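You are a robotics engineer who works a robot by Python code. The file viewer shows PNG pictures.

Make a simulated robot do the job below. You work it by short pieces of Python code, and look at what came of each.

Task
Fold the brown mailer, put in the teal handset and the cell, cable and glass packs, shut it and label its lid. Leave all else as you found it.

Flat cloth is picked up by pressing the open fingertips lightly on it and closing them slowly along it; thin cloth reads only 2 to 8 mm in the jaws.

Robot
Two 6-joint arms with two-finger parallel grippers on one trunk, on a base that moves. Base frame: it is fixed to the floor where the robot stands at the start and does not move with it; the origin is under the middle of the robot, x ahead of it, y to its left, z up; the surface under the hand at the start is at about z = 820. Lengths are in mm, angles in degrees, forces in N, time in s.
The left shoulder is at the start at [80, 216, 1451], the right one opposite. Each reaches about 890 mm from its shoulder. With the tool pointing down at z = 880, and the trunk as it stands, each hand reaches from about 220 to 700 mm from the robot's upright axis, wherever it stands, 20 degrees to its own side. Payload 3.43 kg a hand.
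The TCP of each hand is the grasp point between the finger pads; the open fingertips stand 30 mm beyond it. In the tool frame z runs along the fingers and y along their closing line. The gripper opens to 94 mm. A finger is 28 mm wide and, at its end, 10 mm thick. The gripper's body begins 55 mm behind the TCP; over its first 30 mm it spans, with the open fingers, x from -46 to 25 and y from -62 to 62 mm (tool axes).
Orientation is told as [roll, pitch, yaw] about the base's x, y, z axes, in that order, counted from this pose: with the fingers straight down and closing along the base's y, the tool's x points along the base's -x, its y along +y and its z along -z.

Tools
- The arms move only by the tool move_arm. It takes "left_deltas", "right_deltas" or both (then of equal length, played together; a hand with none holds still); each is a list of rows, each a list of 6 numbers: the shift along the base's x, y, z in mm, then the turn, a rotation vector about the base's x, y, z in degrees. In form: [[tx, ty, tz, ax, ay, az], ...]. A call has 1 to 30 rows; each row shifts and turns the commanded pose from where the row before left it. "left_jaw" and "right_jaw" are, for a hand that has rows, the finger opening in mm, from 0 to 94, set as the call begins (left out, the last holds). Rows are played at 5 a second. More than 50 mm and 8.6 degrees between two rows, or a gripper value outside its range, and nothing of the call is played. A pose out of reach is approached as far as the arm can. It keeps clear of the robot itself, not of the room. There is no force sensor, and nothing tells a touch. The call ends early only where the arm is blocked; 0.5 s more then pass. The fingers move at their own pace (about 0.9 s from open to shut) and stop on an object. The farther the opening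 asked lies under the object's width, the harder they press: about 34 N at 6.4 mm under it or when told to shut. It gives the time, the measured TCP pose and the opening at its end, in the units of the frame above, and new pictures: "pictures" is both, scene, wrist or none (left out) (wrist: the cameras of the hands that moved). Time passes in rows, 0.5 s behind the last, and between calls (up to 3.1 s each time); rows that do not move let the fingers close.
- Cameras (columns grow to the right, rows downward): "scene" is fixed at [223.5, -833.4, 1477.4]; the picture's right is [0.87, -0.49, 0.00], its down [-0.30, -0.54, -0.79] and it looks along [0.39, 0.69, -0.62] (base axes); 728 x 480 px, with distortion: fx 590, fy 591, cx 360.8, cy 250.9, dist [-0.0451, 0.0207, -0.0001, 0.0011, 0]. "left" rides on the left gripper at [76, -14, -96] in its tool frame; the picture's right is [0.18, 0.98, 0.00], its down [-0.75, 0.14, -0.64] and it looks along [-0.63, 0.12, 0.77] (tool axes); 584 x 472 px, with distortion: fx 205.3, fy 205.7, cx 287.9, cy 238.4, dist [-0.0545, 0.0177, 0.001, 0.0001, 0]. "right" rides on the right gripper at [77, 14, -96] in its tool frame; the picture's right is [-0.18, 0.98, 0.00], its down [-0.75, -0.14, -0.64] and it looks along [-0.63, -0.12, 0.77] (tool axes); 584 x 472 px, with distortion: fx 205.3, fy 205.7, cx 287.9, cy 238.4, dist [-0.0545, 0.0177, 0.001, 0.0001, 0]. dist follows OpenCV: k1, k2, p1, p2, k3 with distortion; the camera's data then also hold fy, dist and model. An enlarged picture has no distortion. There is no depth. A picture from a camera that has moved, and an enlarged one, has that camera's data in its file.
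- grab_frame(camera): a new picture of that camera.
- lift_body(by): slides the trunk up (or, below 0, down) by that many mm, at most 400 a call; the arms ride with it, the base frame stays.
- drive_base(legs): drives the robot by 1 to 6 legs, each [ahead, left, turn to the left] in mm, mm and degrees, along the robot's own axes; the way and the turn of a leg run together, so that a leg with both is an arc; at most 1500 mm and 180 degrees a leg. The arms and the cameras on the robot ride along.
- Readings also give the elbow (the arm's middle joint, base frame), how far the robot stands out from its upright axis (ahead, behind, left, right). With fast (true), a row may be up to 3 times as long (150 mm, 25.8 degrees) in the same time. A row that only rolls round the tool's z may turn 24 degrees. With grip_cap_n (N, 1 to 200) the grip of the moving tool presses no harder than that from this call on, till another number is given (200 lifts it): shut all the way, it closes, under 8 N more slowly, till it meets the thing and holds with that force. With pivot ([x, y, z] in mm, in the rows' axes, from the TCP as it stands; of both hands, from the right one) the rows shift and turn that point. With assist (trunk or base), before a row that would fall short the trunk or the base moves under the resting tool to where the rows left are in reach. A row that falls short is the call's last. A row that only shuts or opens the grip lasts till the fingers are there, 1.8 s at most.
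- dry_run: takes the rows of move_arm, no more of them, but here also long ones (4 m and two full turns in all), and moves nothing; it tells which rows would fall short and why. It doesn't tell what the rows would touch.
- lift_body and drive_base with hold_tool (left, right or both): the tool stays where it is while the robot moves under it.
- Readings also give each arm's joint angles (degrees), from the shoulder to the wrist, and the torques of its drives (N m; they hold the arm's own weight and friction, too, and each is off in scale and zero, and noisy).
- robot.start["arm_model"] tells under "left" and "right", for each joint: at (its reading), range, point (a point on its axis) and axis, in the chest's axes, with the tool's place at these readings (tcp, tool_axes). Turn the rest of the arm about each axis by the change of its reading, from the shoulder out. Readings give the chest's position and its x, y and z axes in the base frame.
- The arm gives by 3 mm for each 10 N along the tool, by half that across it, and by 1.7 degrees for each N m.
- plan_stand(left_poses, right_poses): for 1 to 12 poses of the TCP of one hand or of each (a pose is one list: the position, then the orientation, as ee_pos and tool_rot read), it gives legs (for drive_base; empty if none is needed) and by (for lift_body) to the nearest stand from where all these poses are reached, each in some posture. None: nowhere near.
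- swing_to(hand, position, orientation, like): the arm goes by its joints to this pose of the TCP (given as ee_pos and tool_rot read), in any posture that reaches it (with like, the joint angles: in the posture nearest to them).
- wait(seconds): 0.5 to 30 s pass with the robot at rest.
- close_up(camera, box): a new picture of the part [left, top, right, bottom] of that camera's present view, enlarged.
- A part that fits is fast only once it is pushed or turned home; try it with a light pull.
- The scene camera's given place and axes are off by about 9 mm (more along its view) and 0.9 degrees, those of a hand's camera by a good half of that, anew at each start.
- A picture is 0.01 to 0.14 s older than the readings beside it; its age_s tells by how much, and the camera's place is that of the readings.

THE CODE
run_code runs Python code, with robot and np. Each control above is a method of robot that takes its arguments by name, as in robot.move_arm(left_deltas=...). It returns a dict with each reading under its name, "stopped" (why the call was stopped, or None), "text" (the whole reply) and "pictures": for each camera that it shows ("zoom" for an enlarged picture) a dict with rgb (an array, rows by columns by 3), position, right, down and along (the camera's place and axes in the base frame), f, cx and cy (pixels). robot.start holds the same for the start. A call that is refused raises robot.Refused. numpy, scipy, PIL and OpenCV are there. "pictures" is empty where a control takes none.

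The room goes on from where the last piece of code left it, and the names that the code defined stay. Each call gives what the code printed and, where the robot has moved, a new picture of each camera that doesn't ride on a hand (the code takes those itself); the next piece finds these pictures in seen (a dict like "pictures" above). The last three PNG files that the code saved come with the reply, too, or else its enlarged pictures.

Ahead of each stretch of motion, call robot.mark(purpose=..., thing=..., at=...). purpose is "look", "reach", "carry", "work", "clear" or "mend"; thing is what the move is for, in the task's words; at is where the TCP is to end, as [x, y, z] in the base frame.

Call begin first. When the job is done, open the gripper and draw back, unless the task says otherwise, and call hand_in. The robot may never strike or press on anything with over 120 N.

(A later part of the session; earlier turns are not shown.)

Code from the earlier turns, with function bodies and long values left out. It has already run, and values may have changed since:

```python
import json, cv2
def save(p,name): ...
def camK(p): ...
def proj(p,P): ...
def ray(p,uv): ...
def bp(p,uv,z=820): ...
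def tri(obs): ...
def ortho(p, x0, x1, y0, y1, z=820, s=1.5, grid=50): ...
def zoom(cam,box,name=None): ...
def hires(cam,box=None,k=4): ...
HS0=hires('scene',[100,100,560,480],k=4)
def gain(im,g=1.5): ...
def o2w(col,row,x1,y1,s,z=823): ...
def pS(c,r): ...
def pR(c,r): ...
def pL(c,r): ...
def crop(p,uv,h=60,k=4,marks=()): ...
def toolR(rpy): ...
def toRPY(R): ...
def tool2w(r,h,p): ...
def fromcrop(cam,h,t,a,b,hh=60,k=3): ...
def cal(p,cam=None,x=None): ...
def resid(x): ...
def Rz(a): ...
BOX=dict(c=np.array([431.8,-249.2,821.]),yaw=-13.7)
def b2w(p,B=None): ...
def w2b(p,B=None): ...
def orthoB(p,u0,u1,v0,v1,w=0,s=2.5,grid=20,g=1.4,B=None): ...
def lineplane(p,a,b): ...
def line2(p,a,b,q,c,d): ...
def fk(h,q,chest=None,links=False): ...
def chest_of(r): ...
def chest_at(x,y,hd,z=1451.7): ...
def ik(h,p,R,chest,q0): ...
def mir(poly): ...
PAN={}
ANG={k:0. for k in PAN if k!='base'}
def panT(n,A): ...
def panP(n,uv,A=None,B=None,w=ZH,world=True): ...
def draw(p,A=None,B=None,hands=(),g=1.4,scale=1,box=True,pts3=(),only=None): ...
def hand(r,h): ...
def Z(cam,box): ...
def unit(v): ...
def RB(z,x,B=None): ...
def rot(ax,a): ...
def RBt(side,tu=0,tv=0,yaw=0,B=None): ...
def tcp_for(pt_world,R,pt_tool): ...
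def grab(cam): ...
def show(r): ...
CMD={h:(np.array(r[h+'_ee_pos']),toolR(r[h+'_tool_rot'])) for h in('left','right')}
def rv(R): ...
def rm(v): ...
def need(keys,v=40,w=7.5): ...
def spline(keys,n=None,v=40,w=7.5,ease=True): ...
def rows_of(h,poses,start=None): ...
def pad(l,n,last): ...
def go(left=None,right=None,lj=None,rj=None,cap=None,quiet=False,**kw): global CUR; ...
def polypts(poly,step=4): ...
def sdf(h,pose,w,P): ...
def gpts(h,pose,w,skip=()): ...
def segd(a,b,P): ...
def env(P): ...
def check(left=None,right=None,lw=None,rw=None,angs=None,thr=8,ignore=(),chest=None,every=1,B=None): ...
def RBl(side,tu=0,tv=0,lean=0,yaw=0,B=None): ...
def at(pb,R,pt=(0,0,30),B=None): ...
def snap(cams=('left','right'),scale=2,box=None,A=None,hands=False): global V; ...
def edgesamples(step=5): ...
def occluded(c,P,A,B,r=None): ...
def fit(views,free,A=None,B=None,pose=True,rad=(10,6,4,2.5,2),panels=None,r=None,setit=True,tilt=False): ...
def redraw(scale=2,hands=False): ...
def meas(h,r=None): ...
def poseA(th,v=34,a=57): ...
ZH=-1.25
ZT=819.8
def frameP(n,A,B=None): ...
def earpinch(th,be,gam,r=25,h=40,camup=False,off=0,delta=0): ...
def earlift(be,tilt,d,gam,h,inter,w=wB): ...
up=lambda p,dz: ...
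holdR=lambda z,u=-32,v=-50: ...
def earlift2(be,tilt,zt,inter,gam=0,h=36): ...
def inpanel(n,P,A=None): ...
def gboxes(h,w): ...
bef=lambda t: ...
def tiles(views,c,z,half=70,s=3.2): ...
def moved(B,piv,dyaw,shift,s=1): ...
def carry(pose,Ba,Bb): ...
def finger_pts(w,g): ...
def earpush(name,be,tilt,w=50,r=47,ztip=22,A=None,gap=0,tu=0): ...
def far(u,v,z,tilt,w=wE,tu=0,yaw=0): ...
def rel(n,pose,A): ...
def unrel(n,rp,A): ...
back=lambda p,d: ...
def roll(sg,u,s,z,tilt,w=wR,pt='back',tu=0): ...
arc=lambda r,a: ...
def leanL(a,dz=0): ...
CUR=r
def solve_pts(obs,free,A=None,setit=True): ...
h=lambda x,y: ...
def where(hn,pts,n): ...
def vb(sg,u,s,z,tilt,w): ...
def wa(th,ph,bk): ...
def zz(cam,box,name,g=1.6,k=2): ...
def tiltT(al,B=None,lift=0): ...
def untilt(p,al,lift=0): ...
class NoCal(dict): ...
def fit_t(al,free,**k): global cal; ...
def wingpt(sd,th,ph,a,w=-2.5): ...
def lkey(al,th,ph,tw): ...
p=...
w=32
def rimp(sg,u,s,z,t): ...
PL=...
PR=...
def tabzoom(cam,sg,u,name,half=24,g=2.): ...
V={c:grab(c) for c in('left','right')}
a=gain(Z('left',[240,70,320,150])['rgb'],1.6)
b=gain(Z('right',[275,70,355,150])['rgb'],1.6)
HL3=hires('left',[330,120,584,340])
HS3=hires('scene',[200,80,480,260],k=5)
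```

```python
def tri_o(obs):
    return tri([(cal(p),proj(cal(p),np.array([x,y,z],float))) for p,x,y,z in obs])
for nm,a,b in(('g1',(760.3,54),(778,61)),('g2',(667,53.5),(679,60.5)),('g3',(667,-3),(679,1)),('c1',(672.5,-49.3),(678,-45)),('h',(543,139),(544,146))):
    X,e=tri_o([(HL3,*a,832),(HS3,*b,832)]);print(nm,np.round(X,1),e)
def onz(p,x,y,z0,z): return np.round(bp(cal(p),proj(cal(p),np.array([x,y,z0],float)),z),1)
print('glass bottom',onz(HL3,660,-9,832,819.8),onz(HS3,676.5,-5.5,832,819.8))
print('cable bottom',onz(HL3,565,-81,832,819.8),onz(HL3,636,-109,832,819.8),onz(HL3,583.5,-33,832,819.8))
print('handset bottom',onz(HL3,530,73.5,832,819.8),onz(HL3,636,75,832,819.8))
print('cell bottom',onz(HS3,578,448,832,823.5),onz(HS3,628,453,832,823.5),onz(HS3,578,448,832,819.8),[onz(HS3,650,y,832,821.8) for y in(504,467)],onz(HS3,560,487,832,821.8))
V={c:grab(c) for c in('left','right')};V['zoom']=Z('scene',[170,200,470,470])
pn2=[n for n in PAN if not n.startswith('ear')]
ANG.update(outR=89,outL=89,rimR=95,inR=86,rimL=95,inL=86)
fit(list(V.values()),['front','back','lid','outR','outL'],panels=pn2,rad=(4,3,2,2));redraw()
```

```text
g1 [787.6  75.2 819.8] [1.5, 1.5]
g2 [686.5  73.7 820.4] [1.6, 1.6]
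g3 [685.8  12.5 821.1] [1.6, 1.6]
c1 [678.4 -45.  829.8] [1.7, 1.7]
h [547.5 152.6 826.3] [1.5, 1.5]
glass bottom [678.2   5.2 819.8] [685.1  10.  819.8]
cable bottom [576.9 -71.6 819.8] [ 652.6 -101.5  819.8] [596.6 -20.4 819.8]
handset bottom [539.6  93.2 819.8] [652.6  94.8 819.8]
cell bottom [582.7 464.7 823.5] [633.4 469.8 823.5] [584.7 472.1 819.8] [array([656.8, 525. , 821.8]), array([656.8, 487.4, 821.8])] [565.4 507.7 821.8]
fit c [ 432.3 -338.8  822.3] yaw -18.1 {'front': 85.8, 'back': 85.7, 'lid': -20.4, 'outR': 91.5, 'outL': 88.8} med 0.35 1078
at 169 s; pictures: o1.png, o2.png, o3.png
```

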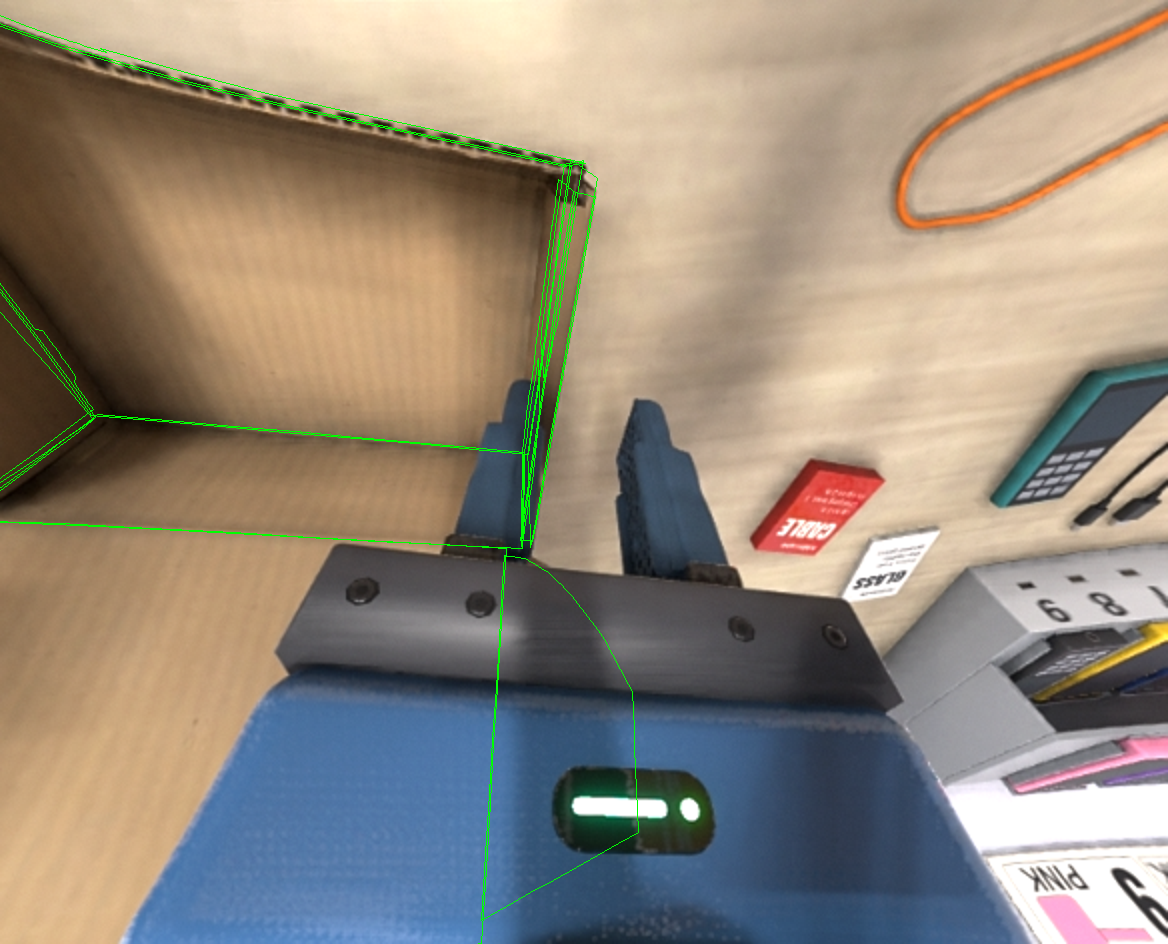

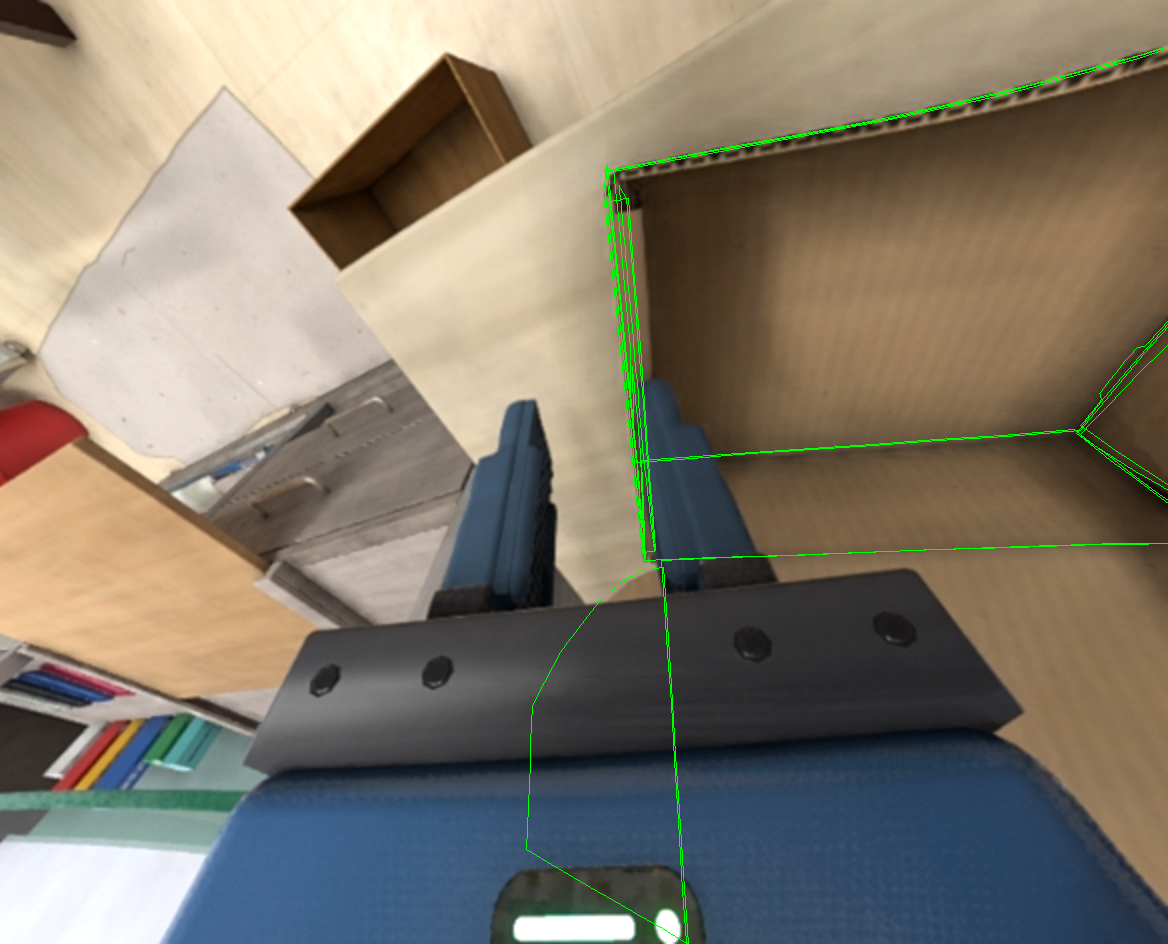

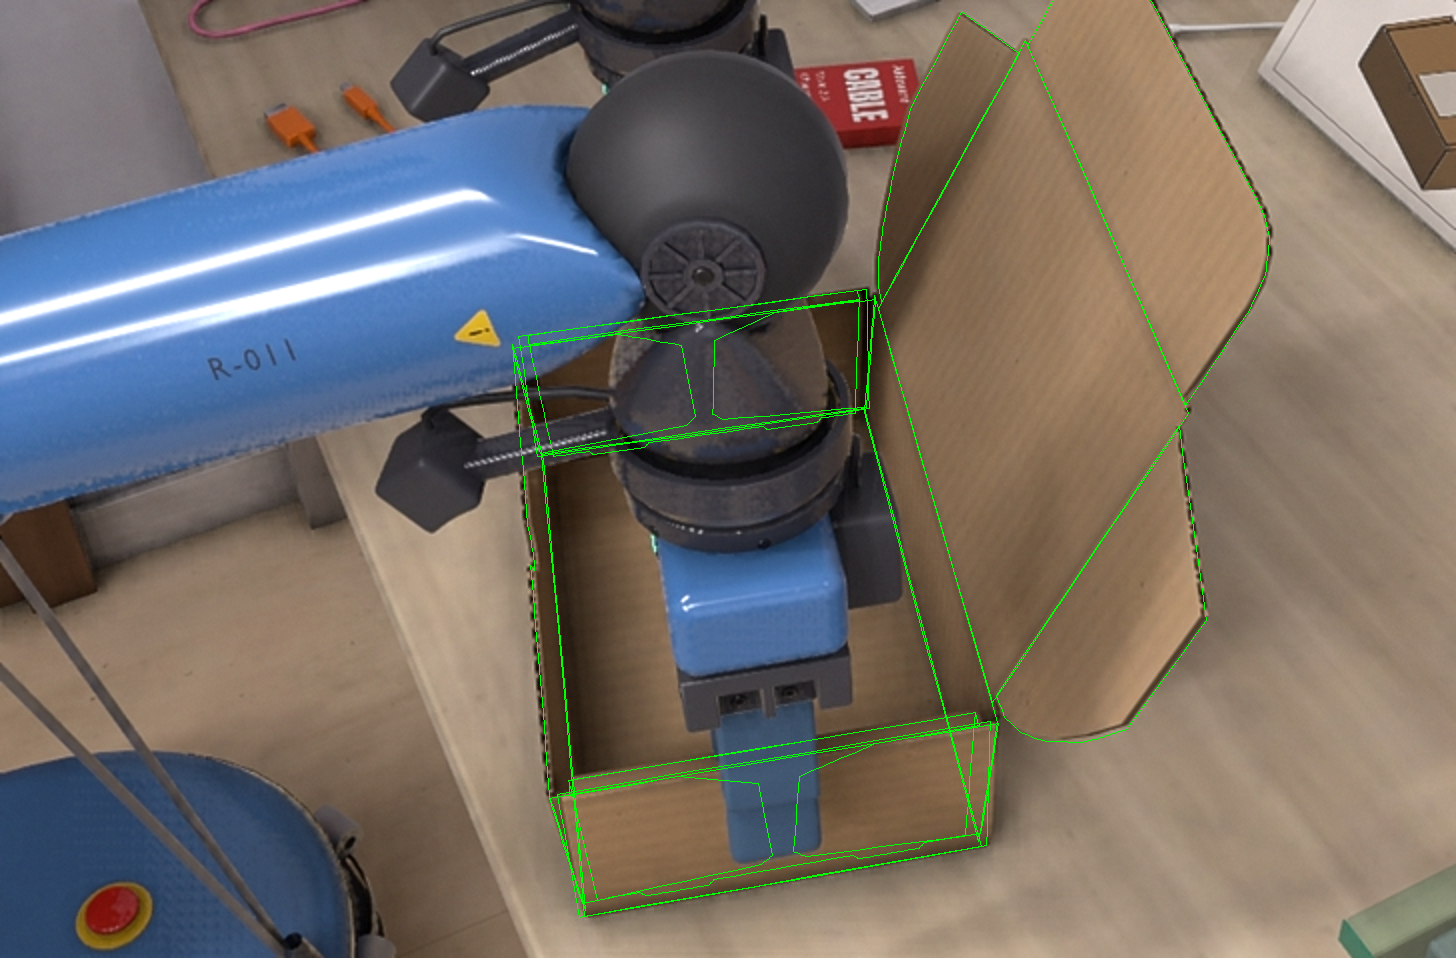

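```python
ANG.update(outR=89.5,outL=89.5)
def W(x,y,z,yaw=0,lean=0,ldir=None):
    "fingertips at x,y,z; lean: top of the hand toward the left shoulder (or ldir)"
    R=toolR([0,0,yaw])
    if lean:
        d=unit([188-x,133-y,0]) if ldir is None else unit(ldir)
        R=rot(np.cross([0,0,1],d),lean)@R
    return (tcp_for([x,y,z],R,(0,0,30)),R)
EAR=('earFR','earBR','earFL','earBL')
hs=W(599,124,ZT+2.5,1)
l1=up(CMD['left'],21)
PL=spline([CMD['left'],l1],1)+spline([l1,W(500,-150,ZT+82,-13,4),W(565,30,ZT+62,-3,3),W(597,118,ZT+38,1),hs],10)
r1=up(CMD['right'],22);rW=at([-5,-225,100],RBt((-1,0),tv=-10,tu=-5))
PR=spline([CMD['right'],r1],1)+spline([r1,rW],4)
check(left=PL,right=PR,lw=[32,32,50,78],thr=8,ignore=EAR)
print(robot.dry_run(left_deltas=rows_of('left',PL),right_deltas=rows_of('right',pad(PR,len(PL),None)))['text'][:200])
```

```text
0 |L J[ -19   20   89   -5 -112   34] |R J[  -9   25   81   -6 -105   -9]
 1 |L J[ -15   16   94   -4 -111   32] |R J[  -6   25   82   -3 -105  -11]
 2 |L J[  -9   11  101    0 -109   29] |R J[   1   26   81    3 -105  -16]
 3 |L J[  -3    8  104    0 -109   26] |R J[   7   29   78    9 -105  -20]
 4 |L J[   3    7  106    0 -109   22] |R J[   9   30   76   12 -105  -22]
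 5 |L J[  10    6  106    0 -109   18] |R J[   9   30   76   12 -105  -22]
 6 |L J[  16    5  105    0 -108   14] |R J[   9   30   76   12 -105  -22]
 7 |L J[  23    6  103    0 -107    9] |R J[   9   30   76   12 -105  -22]
 8 |L J[  30    9   98    0 -106    4] |R J[   9   30   76   12 -105  -22]
 9 |L J[  32    9   93    0 -102    3] |R J[   9   30   76   12 -105  -22]
10 |L J[ 33   9  89   0 -99   3] table 2.5 |R J[   9   30   76   12 -105  -22]
every row is in reach
at 169 s; pictures: scene
```

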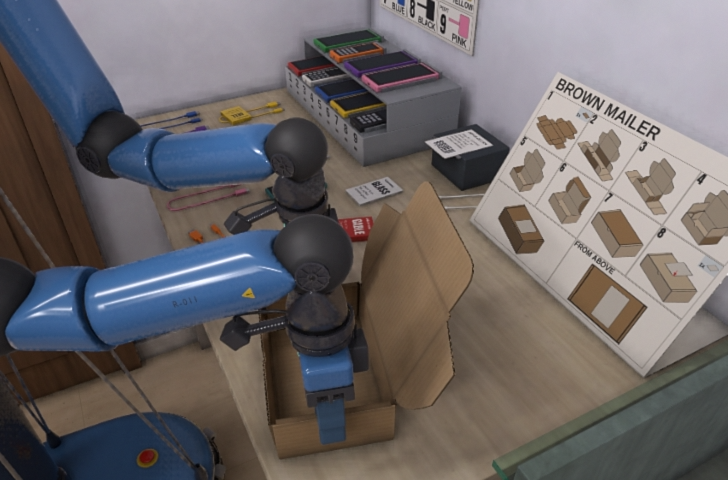

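```python
robot.mark(purpose='clear',thing='brown mailer',at=[float(x) for x in l1[0]])
go(left=PL[:1],right=PR[:1],quiet=True)
V={c:grab(c) for c in('left','right')}
def tabs(name='o1.png'):
    ims=[]
    for cam,sg in(('left',-1),('right',1)):
        c=proj(cal(V[cam]),b2w([0,sg*105,0]));x=min(max(c[0],60),524)
        ims.append(gain(Z(cam,[x-60,max(c[1]-70,0),x+60,max(c[1]-70,0)+150])['rgb'],1.8))
    save(cv2.resize(np.hstack(ims),None,fx=1.6,fy=1.6,interpolation=cv2.INTER_CUBIC),name)
tabs()
```

```text
at 170 s; pictures: scene, o1.png
```

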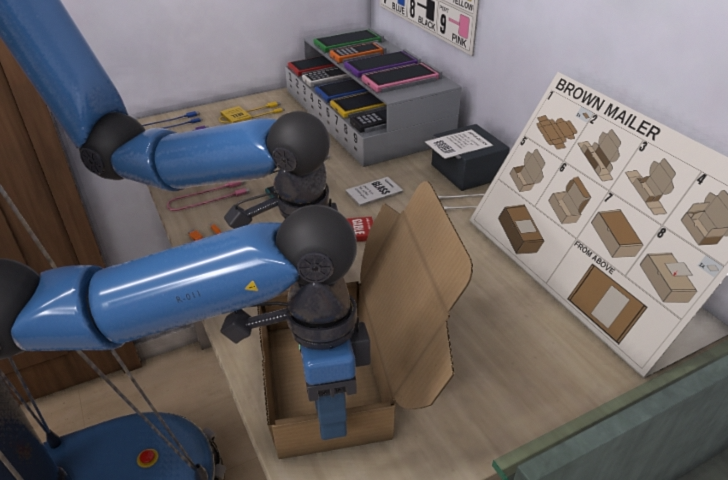

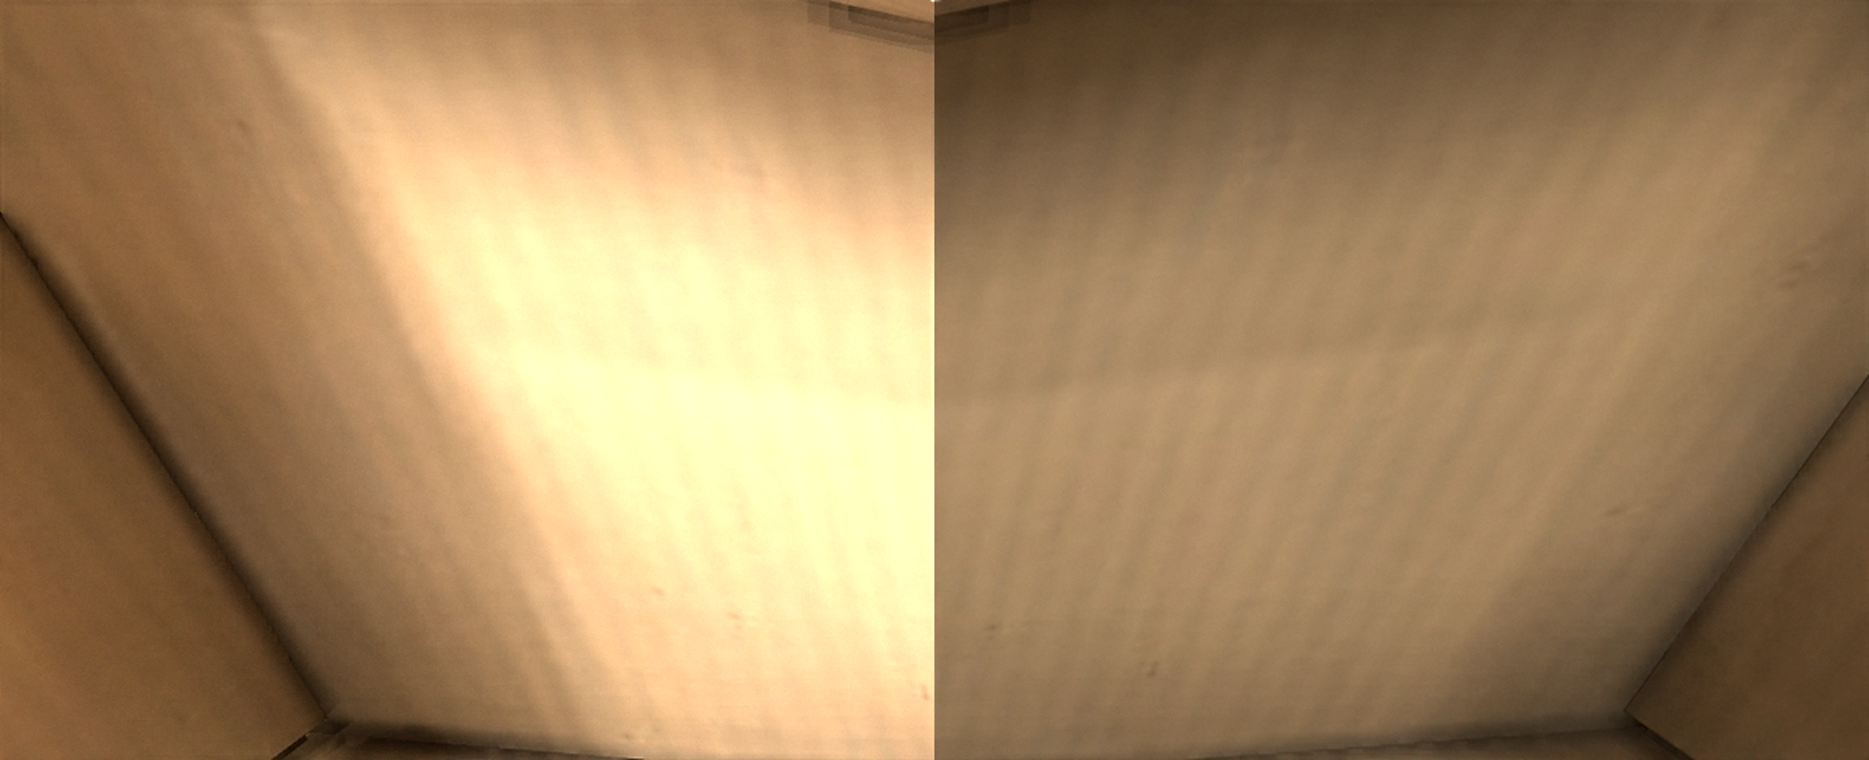

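```python
robot.mark(purpose='reach',thing='teal handset',at=[float(x) for x in hs[0]])
go(left=PL[1:],right=PR[1:],lj=78,rj=50)
p=grab('left');HL4=hires('left',[130,0,584,300],k=3)
save(ortho(cal(HL4),510,830,-20,220,z=832,s=3,grid=20),'o1.png')
save(cv2.resize(p['rgb'],None,fx=2,fy=2),'o2.png')
```

```text
Traceback (most recent call last):
  File "code118", line 3, in <module>
    go(left=PL[1:],right=PR[1:],lj=78,rj=50)
    ~~^^^^^^^^^^^^^^^^^^^^^^^^^^^^^^^^^^^^^^
  File "code17", line 40, in go
    r=robot.move_arm(**a);CUR=r
Refused: row 8 steps farther than a row can; nothing moved
at 170 s; pictures: scene
```

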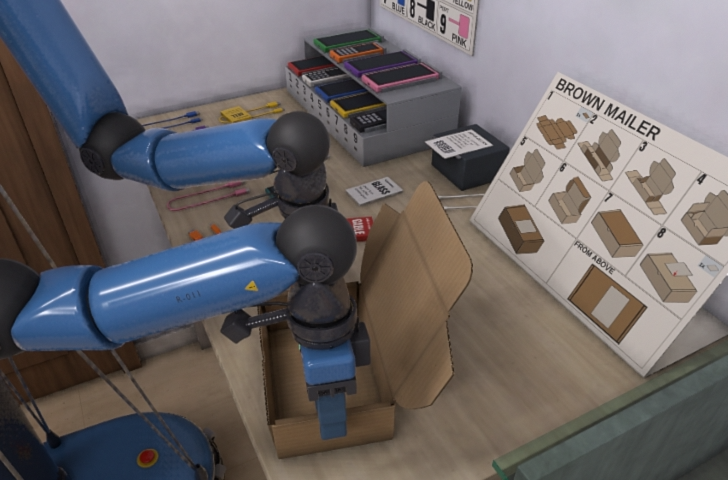

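```python
PL=spline([CMD['left'],W(500,-150,ZT+82,-13,4),W(565,30,ZT+62,-3,3),W(597,118,ZT+38,1),hs])
PR=spline([CMD['right'],rW])
print(len(PL),len(PR))
robot.mark(purpose='reach',thing='teal handset',at=[float(x) for x in hs[0]])
go(left=PL,right=PR,lj=78,rj=50)
p=grab('left');HL4=hires('left',[130,0,584,300],k=3)
save(ortho(cal(HL4),510,830,-20,220,z=832,s=3,grid=20),'o1.png')
save(cv2.resize(p['rgb'],None,fx=2,fy=2),'o2.png')
```

```text
12 4
t 173.7 stopped None
  left [598.9 122.9 861.8] [1.3, -0.5, 0.6] w 78.2 B [ 14.9 490.6  39.5] err [-0.1 -1.1  9.5] rot 1.4 
     q [32.3, 9.0, 0.0, 91.4, -1.4, -100.0, 2.2] tq [0.57, 1.98, 1.28, -0.54, 0.33, -0.15, 0.19]
  right [ 354.  -555.1  950.5] [9.7, -4.6, -18.7] w 50.2 B [  -7.2 -230.   128.2] err [ 0.4  0.1 -1.2] rot 0.5 
     q [8.7, 29.5, 0.0, 76.5, 10.9, -105.5, -21.8] tq [-0.71, 19.02, 0.0, 6.16, 0.32, 0.09, 0.14]
  chest [-2.4, -1.4, 1397.0] [-1.5, -1.2, -34.4]
at 174 s; pictures: scene, o1.png, o2.png
```

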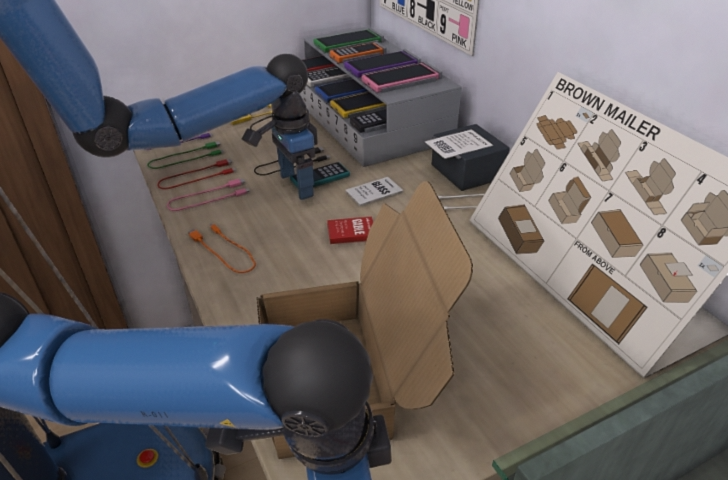

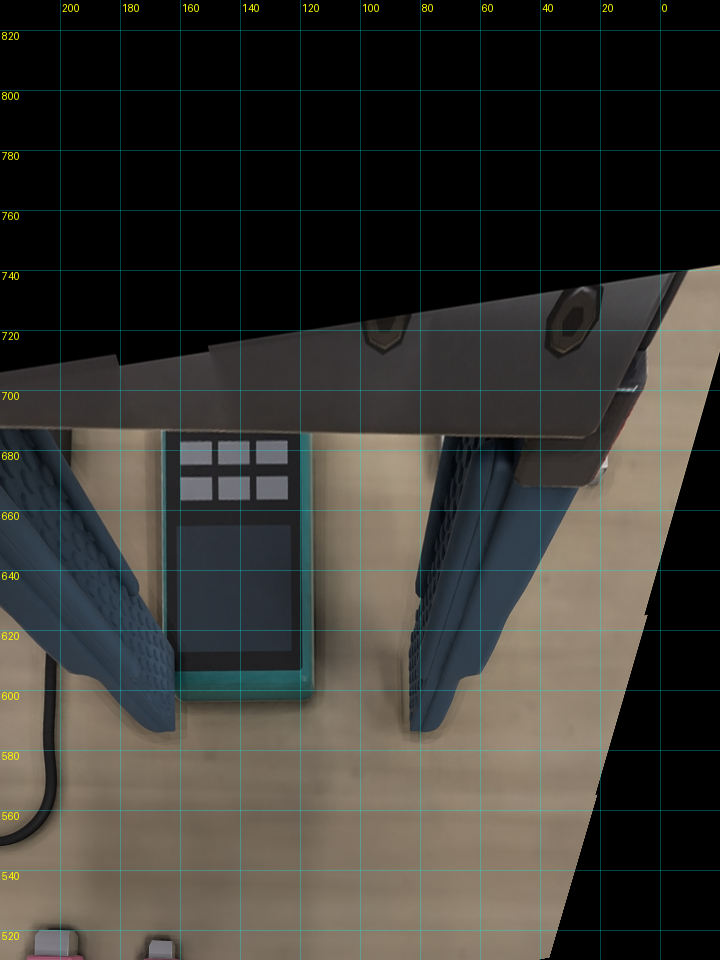

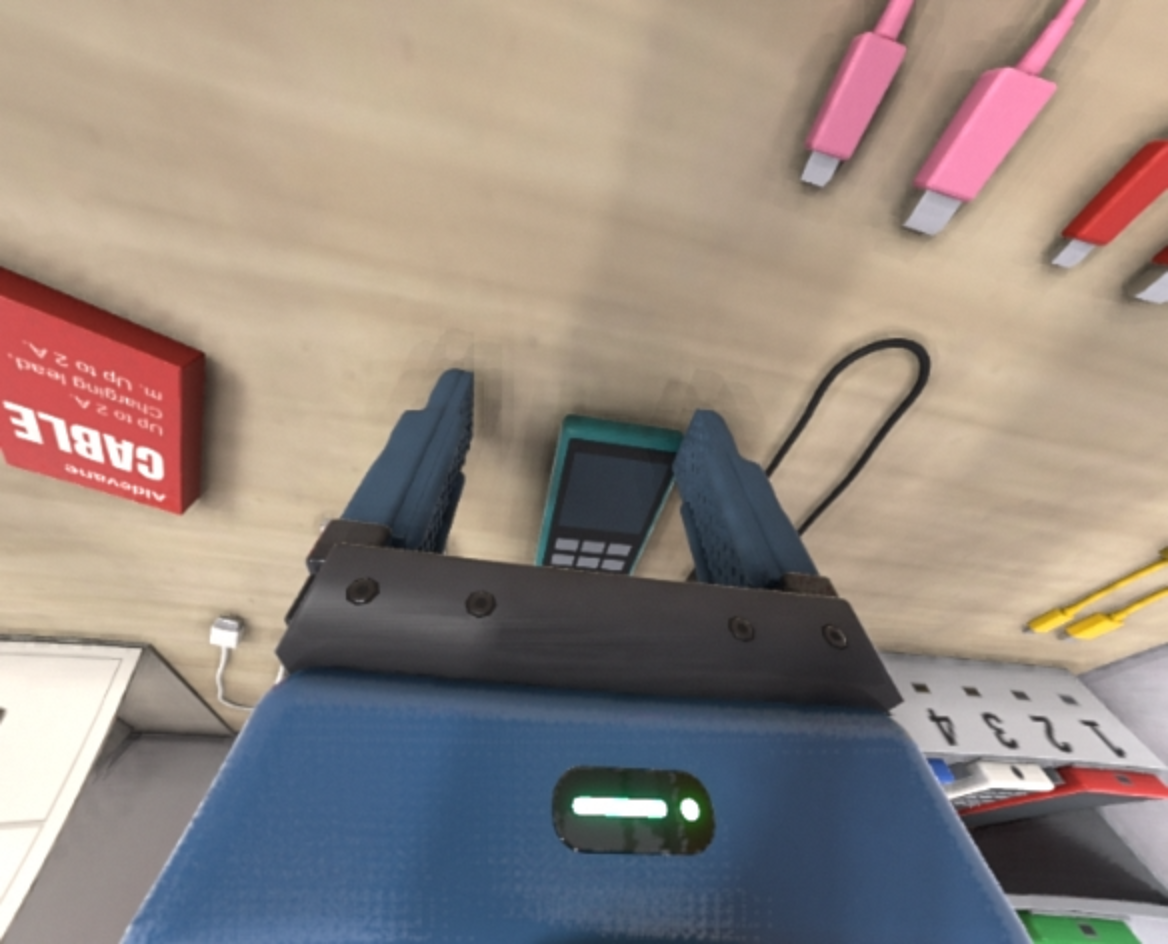

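```python
HS4=hires('scene',[130,80,480,290],k=5)
save(gain(ortho(cal(HS4),340,820,-120,320,z=826,s=2.2,grid=20),1.5),'o1.png')
save(gain(ortho(cal(HS0),340,820,-120,320,z=826,s=2.2,grid=20),1.5),'o2.png')
save(gain(ortho(cal(HS4),520,720,420,620,z=832,s=4,grid=20),1.5),'o3.png')
show(CUR)
for p in PL: print(np.round(p[0]+p[1]@[0,0,30]-[0,0,ZT],1))
```

```text
t 173.7 stopped None
  left [598.9 122.9 861.8] [1.3, -0.5, 0.6] w 78.2 B [ 14.9 490.6  39.5] err [-0.1 -1.1  9.5] rot 1.4 
     q [32.3, 9.0, 0.0, 91.4, -1.4, -100.0, 2.2] tq [0.57, 1.98, 1.28, -0.54, 0.33, -0.15, 0.19]
  right [ 354.  -555.1  950.5] [9.7, -4.6, -18.7] w 50.2 B [  -7.2 -230.   128.2] err [ 0.4  0.1 -1.2] rot 0.5 
     q [8.7, 29.5, 0.0, 76.5, 10.9, -105.5, -21.8] tq [-0.71, 19.02, 0.0, 6.16, 0.32, 0.09, 0.14]
  chest [-2.4, -1.4, 1397.0] [-1.5, -1.2, -34.4]
[ 480.7 -198.    82.1]
[ 493.6 -165.9   82. ]
[ 506.3 -132.7   81.7]
[518.7 -98.3  79.7]
[531.  -63.9  76.2]
[543.3 -29.5  71.5]
[555.6   4.5  66.2]
[568.1  38.8  60.6]
[582.9  78.8  54.1]
[594.8 111.4  43.9]
[598.6 122.7  19.8]
[599.  124.    2.5]
at 174 s; pictures: o1.png, o2.png, o3.png
```

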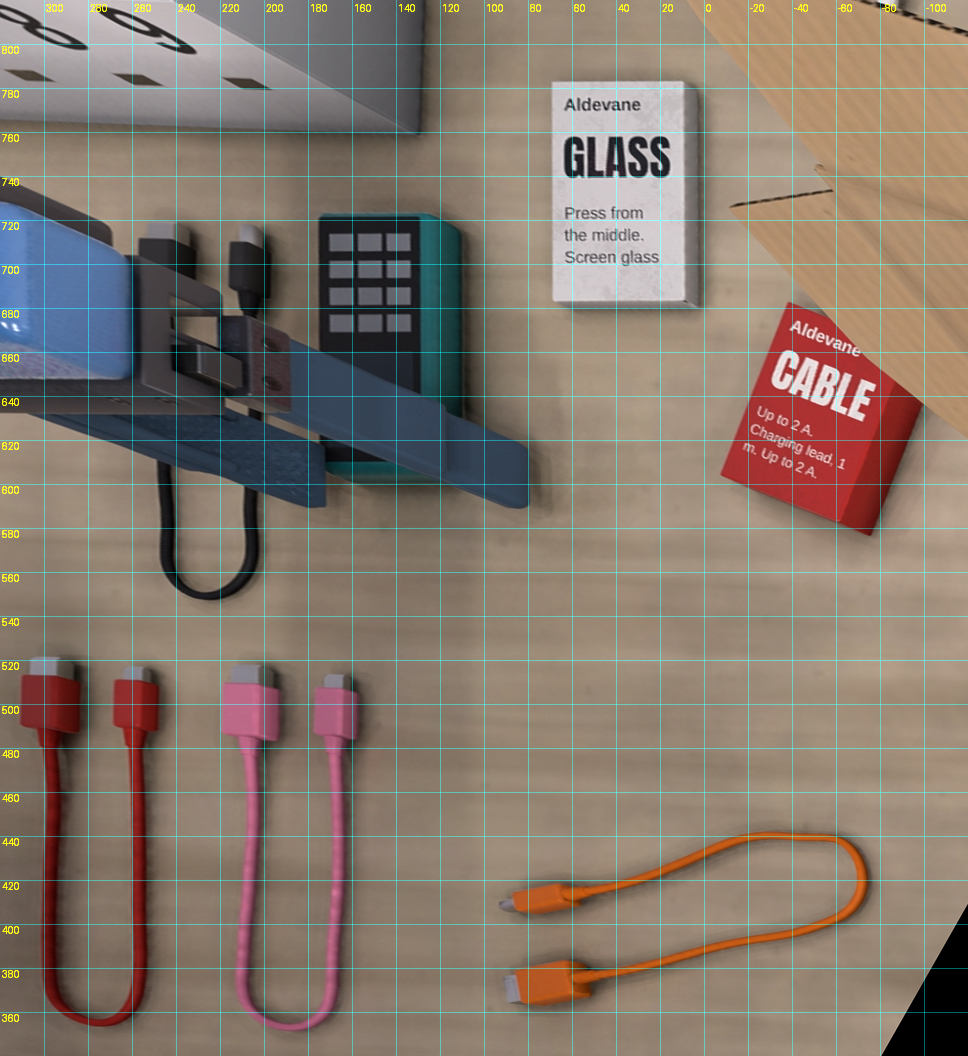

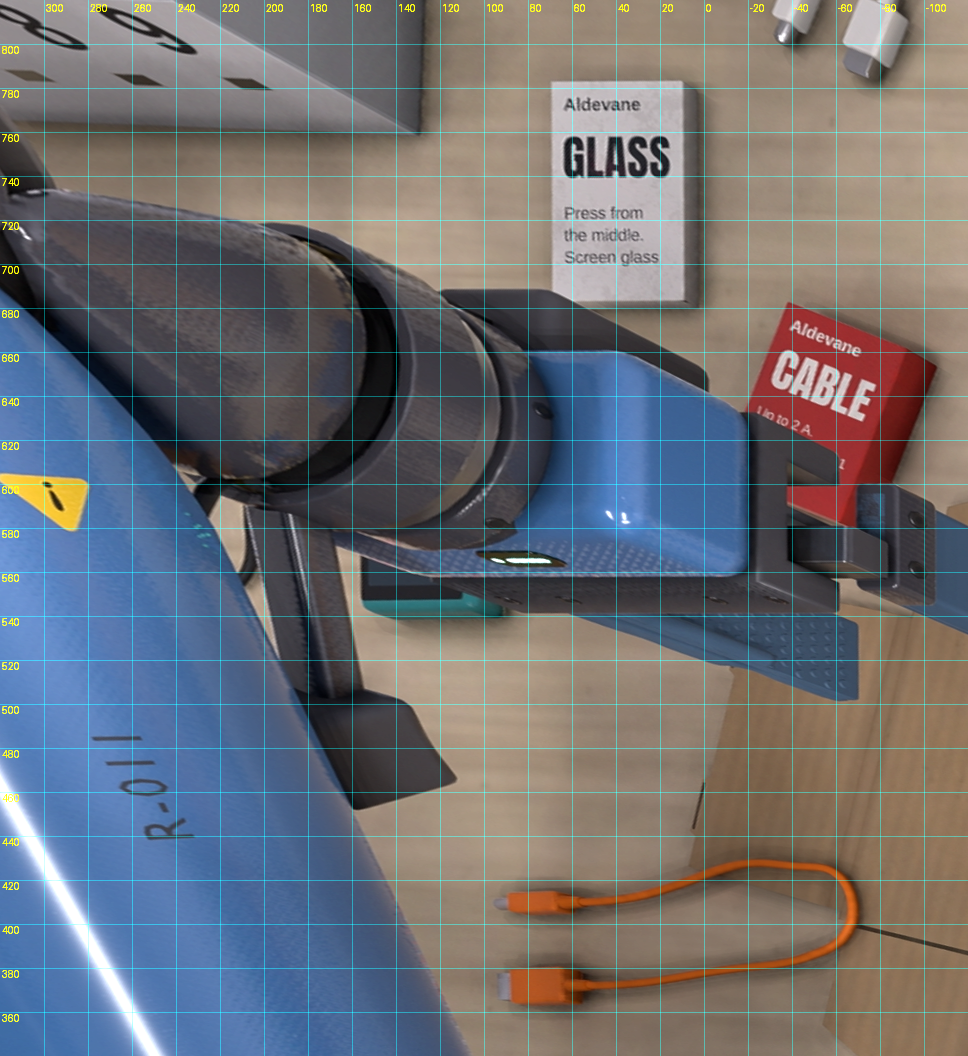

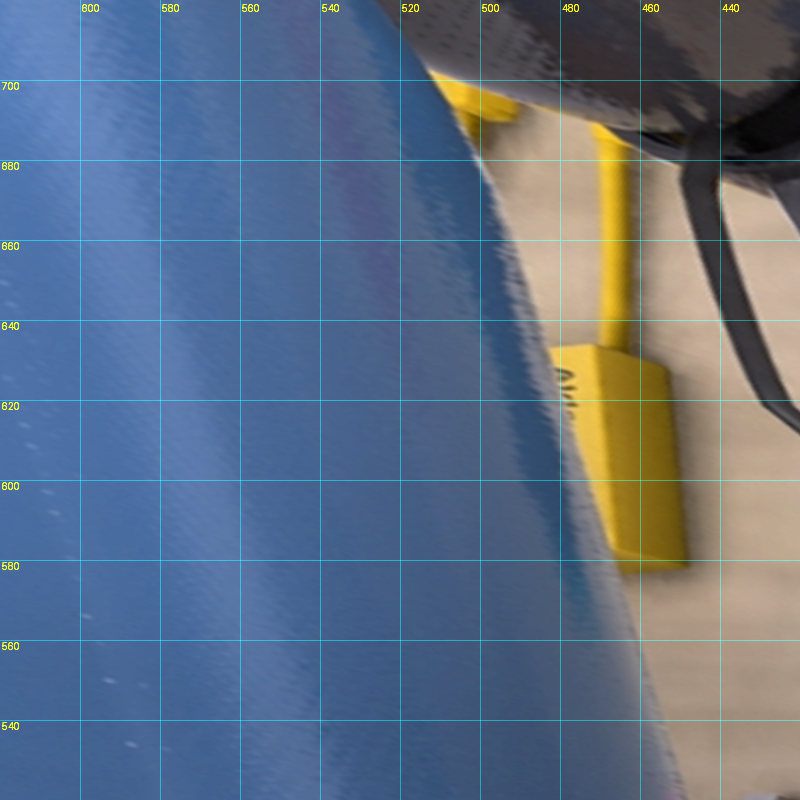

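```python
hs=W(661,143,ZT+2.5,0)
k1=up(CMD['left'],26)
PL=spline([CMD['left'],k1],1)+spline([k1,up(hs,28)],3)
robot.mark(purpose='mend',thing='teal handset',at=[float(x) for x in up(hs,28)[0]])
go(left=PL)
p=grab('left');HL4=hires('left',[130,60,450,300],k=3)
save(ortho(cal(HL4),560,800,40,240,z=832,s=3.5,grid=20),'o1.png')
```

```text
t 175.0 stopped None
  left [660.2 143.1 880.2] [0.1, 0.4, 0.2] w 78.2 B [ 66.9 528.8  57.9] err [-0.8  0.1 -0.1] rot 0.5 
     q [35.4, 19.4, 0.0, 80.5, -0.1, -100.3, -1.1] tq [0.47, 12.73, 1.28, 5.79, -0.34, 0.18, 0.09]
  right [ 355.  -556.2  950.6] [9.6, -4.6, -18.7] w 50.2 B [  -5.9 -230.7  128.3] err [ 1.4 -1.  -1.1] rot 0.6 
     q [8.8, 29.4, 0.0, 76.7, 10.9, -105.6, -21.8] tq [-0.22, 18.43, -0.39, 6.67, 0.32, 0.0, 0.14]
  chest [0.1, -0.3, 1397.2] [-1.5, -1.2, -34.4]
at 175 s; pictures: scene, o1.png
```

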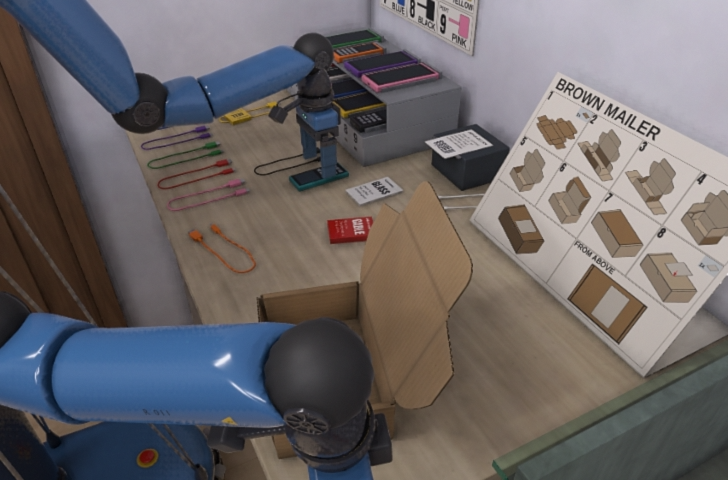

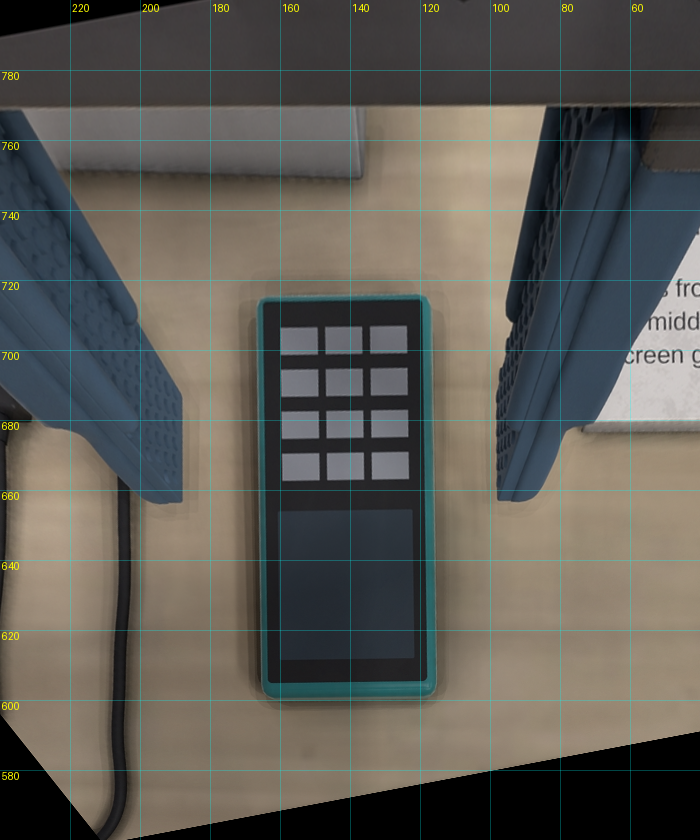

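```python
hs=W(660.5,141.3,ZT+2.5,1)
robot.mark(purpose='reach',thing='teal handset',at=[float(x) for x in hs[0]])
go(left=spline([CMD['left'],hs],2),quiet=True)
print(np.round(meas('left')[0]-hs[0],1))
assert abs(meas('left')[0][2]-hs[0][2])<3
go(left=[hs]*3,lj=0,cap=18)
p=grab('left');save(ortho(cal(hires('left',[180,100,420,300],k=3)),580,740,80,200,z=832,s=4,grid=20),'o1.png')
def BW(u,v,z,yaw=0,lean=0):
    p=b2w([u,v,z]);return W(p[0],p[1],p[2],BOX['yaw']+yaw,lean)
pl=BW(4,-52,3)
PL=spline([hs,up(hs,30),W(600,20,ZT+72,-5,2),BW(2,150,92,2,3),BW(3,10,96,0,2),BW(4,-48,74),BW(4,-52,40),pl])
check(left=PL,lw=50,thr=10,ignore=EAR,every=2)
```

```text
[-0.4 -1.4  0.7]
t 178.0 stopped None
  left [659.2 139.8 851.3] [0.1, 0.2, 1.0] w 51.4 B [ 66.9 525.4  29. ] err [-1.3 -1.5 -1. ] rot 0.2 
     q [35.3, 19.0, 0.0, 76.0, 0.0, -95.1, 0.0] tq [0.3, 12.43, 1.24, 5.94, -0.29, 0.26, 0.13]
  right [ 355.  -556.3  950.3] [9.6, -4.6, -18.7] w 50.2 B [  -5.9 -230.8  128. ] err [ 1.4 -1.1 -1.4] rot 0.6 
     q [8.8, 29.4, 0.0, 76.7, 10.9, -105.6, -21.8] tq [-0.33, 18.7, -0.33, 6.62, 0.3, 0.08, 0.15]
  chest [0.2, -0.4, 1397.2] [-1.5, -1.2, -34.4]
 0 |L J[ 35  19  80   0 -99   0] |R J[   9   29   77   12 -106  -22]
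 2 |L J[  30   16   90    0 -105    2] |R J[   9   29   77   12 -106  -22]
 4 |L J[  19   12   99    0 -108   10] |R J[   9   29   77   12 -106  -22]
 6 |L J[  10   10  103    0 -111   16] |R J[   9   29   77   12 -106  -22]
 8 |L J[   0   10  104    0 -112   23] |R J[   9   29   77   12 -106  -22]
10 |L J[ -10   12  102    0 -111   30] |R J[   9   29   77   12 -106  -22]
12 |L J[ -19   17   95    0 -110   36] |R J[   9   29   77   12 -106  -22]
14 |L J[ -25   25   84    0 -107   42] |R J[   9   29   77   12 -106  -22]
16 |L J[-31  36  64   0 -99  47] |R J[   9   29   77   12 -106  -22]
18 |L J[-32  39  45   0 -85  48] |R J[   9   29   77   12 -106  -22]
19 |L J[-32  41  40   0 -81  48] base:tip 3.7 table 5.5 |R J[   9   29   77   12 -106  -22]
at 178 s; pictures: scene, o1.png
```

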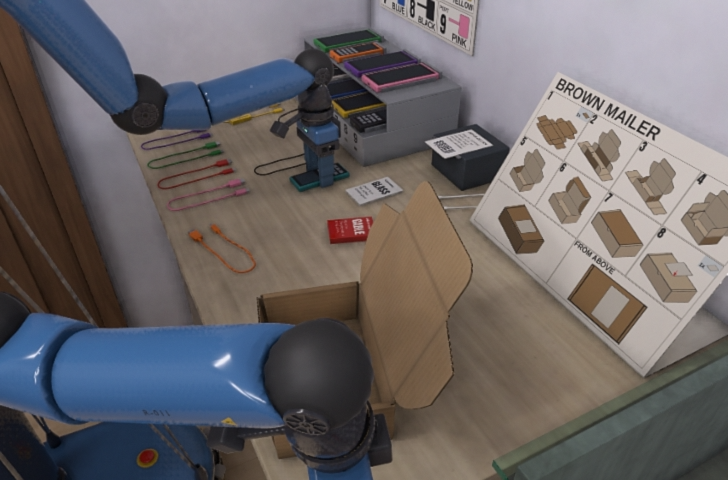

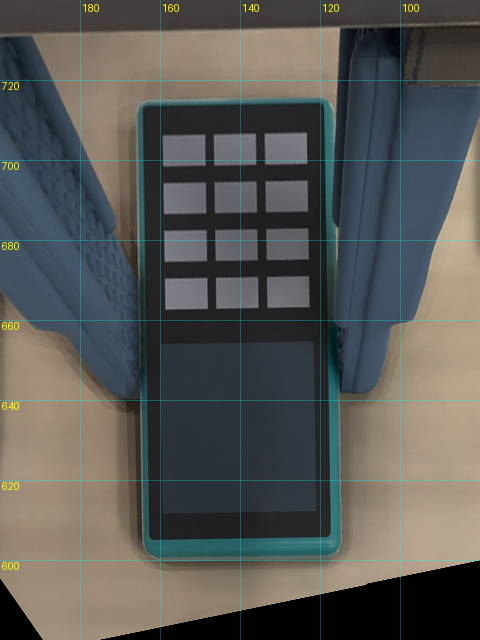

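```python
ab=BW(5,-48,80)
PL=spline([hs,up(hs,30),W(600,20,ZT+72,-5,2),BW(2,150,92,2,3),BW(3,10,94,0,2),ab])
robot.mark(purpose='carry',thing='teal handset',at=[float(x) for x in pl[0]])
go(left=PL)
V={c:grab(c) for c in('left','right')}
redraw()
```

```text
t 182.1 stopped None
  left [ 420.8 -385.1  932.6] [-0.2, 0.0, -18.1] w 51.4 B [  3.4 -47.6 110.3] err [-1.4  0.8  0.3] rot 0.2 
     q [-31.5, 37.0, 0.0, 61.0, 0.0, -97.8, 47.7] tq [0.75, 17.3, 1.26, 6.01, -0.2, 0.09, 0.09]
  right [ 355.  -556.3  950.3] [9.6, -4.6, -18.7] w 50.2 B [  -5.9 -230.8  128. ] err [ 1.4 -1.1 -1.4] rot 0.6 
     q [8.8, 29.4, 0.0, 76.7, 10.9, -105.6, -21.8] tq [-0.5, 19.18, -0.16, 6.39, 0.41, 0.14, 0.14]
  chest [0.2, -0.4, 1397.2] [-1.5, -1.2, -34.4]
at 182 s; pictures: scene, o1.png, o2.png
```

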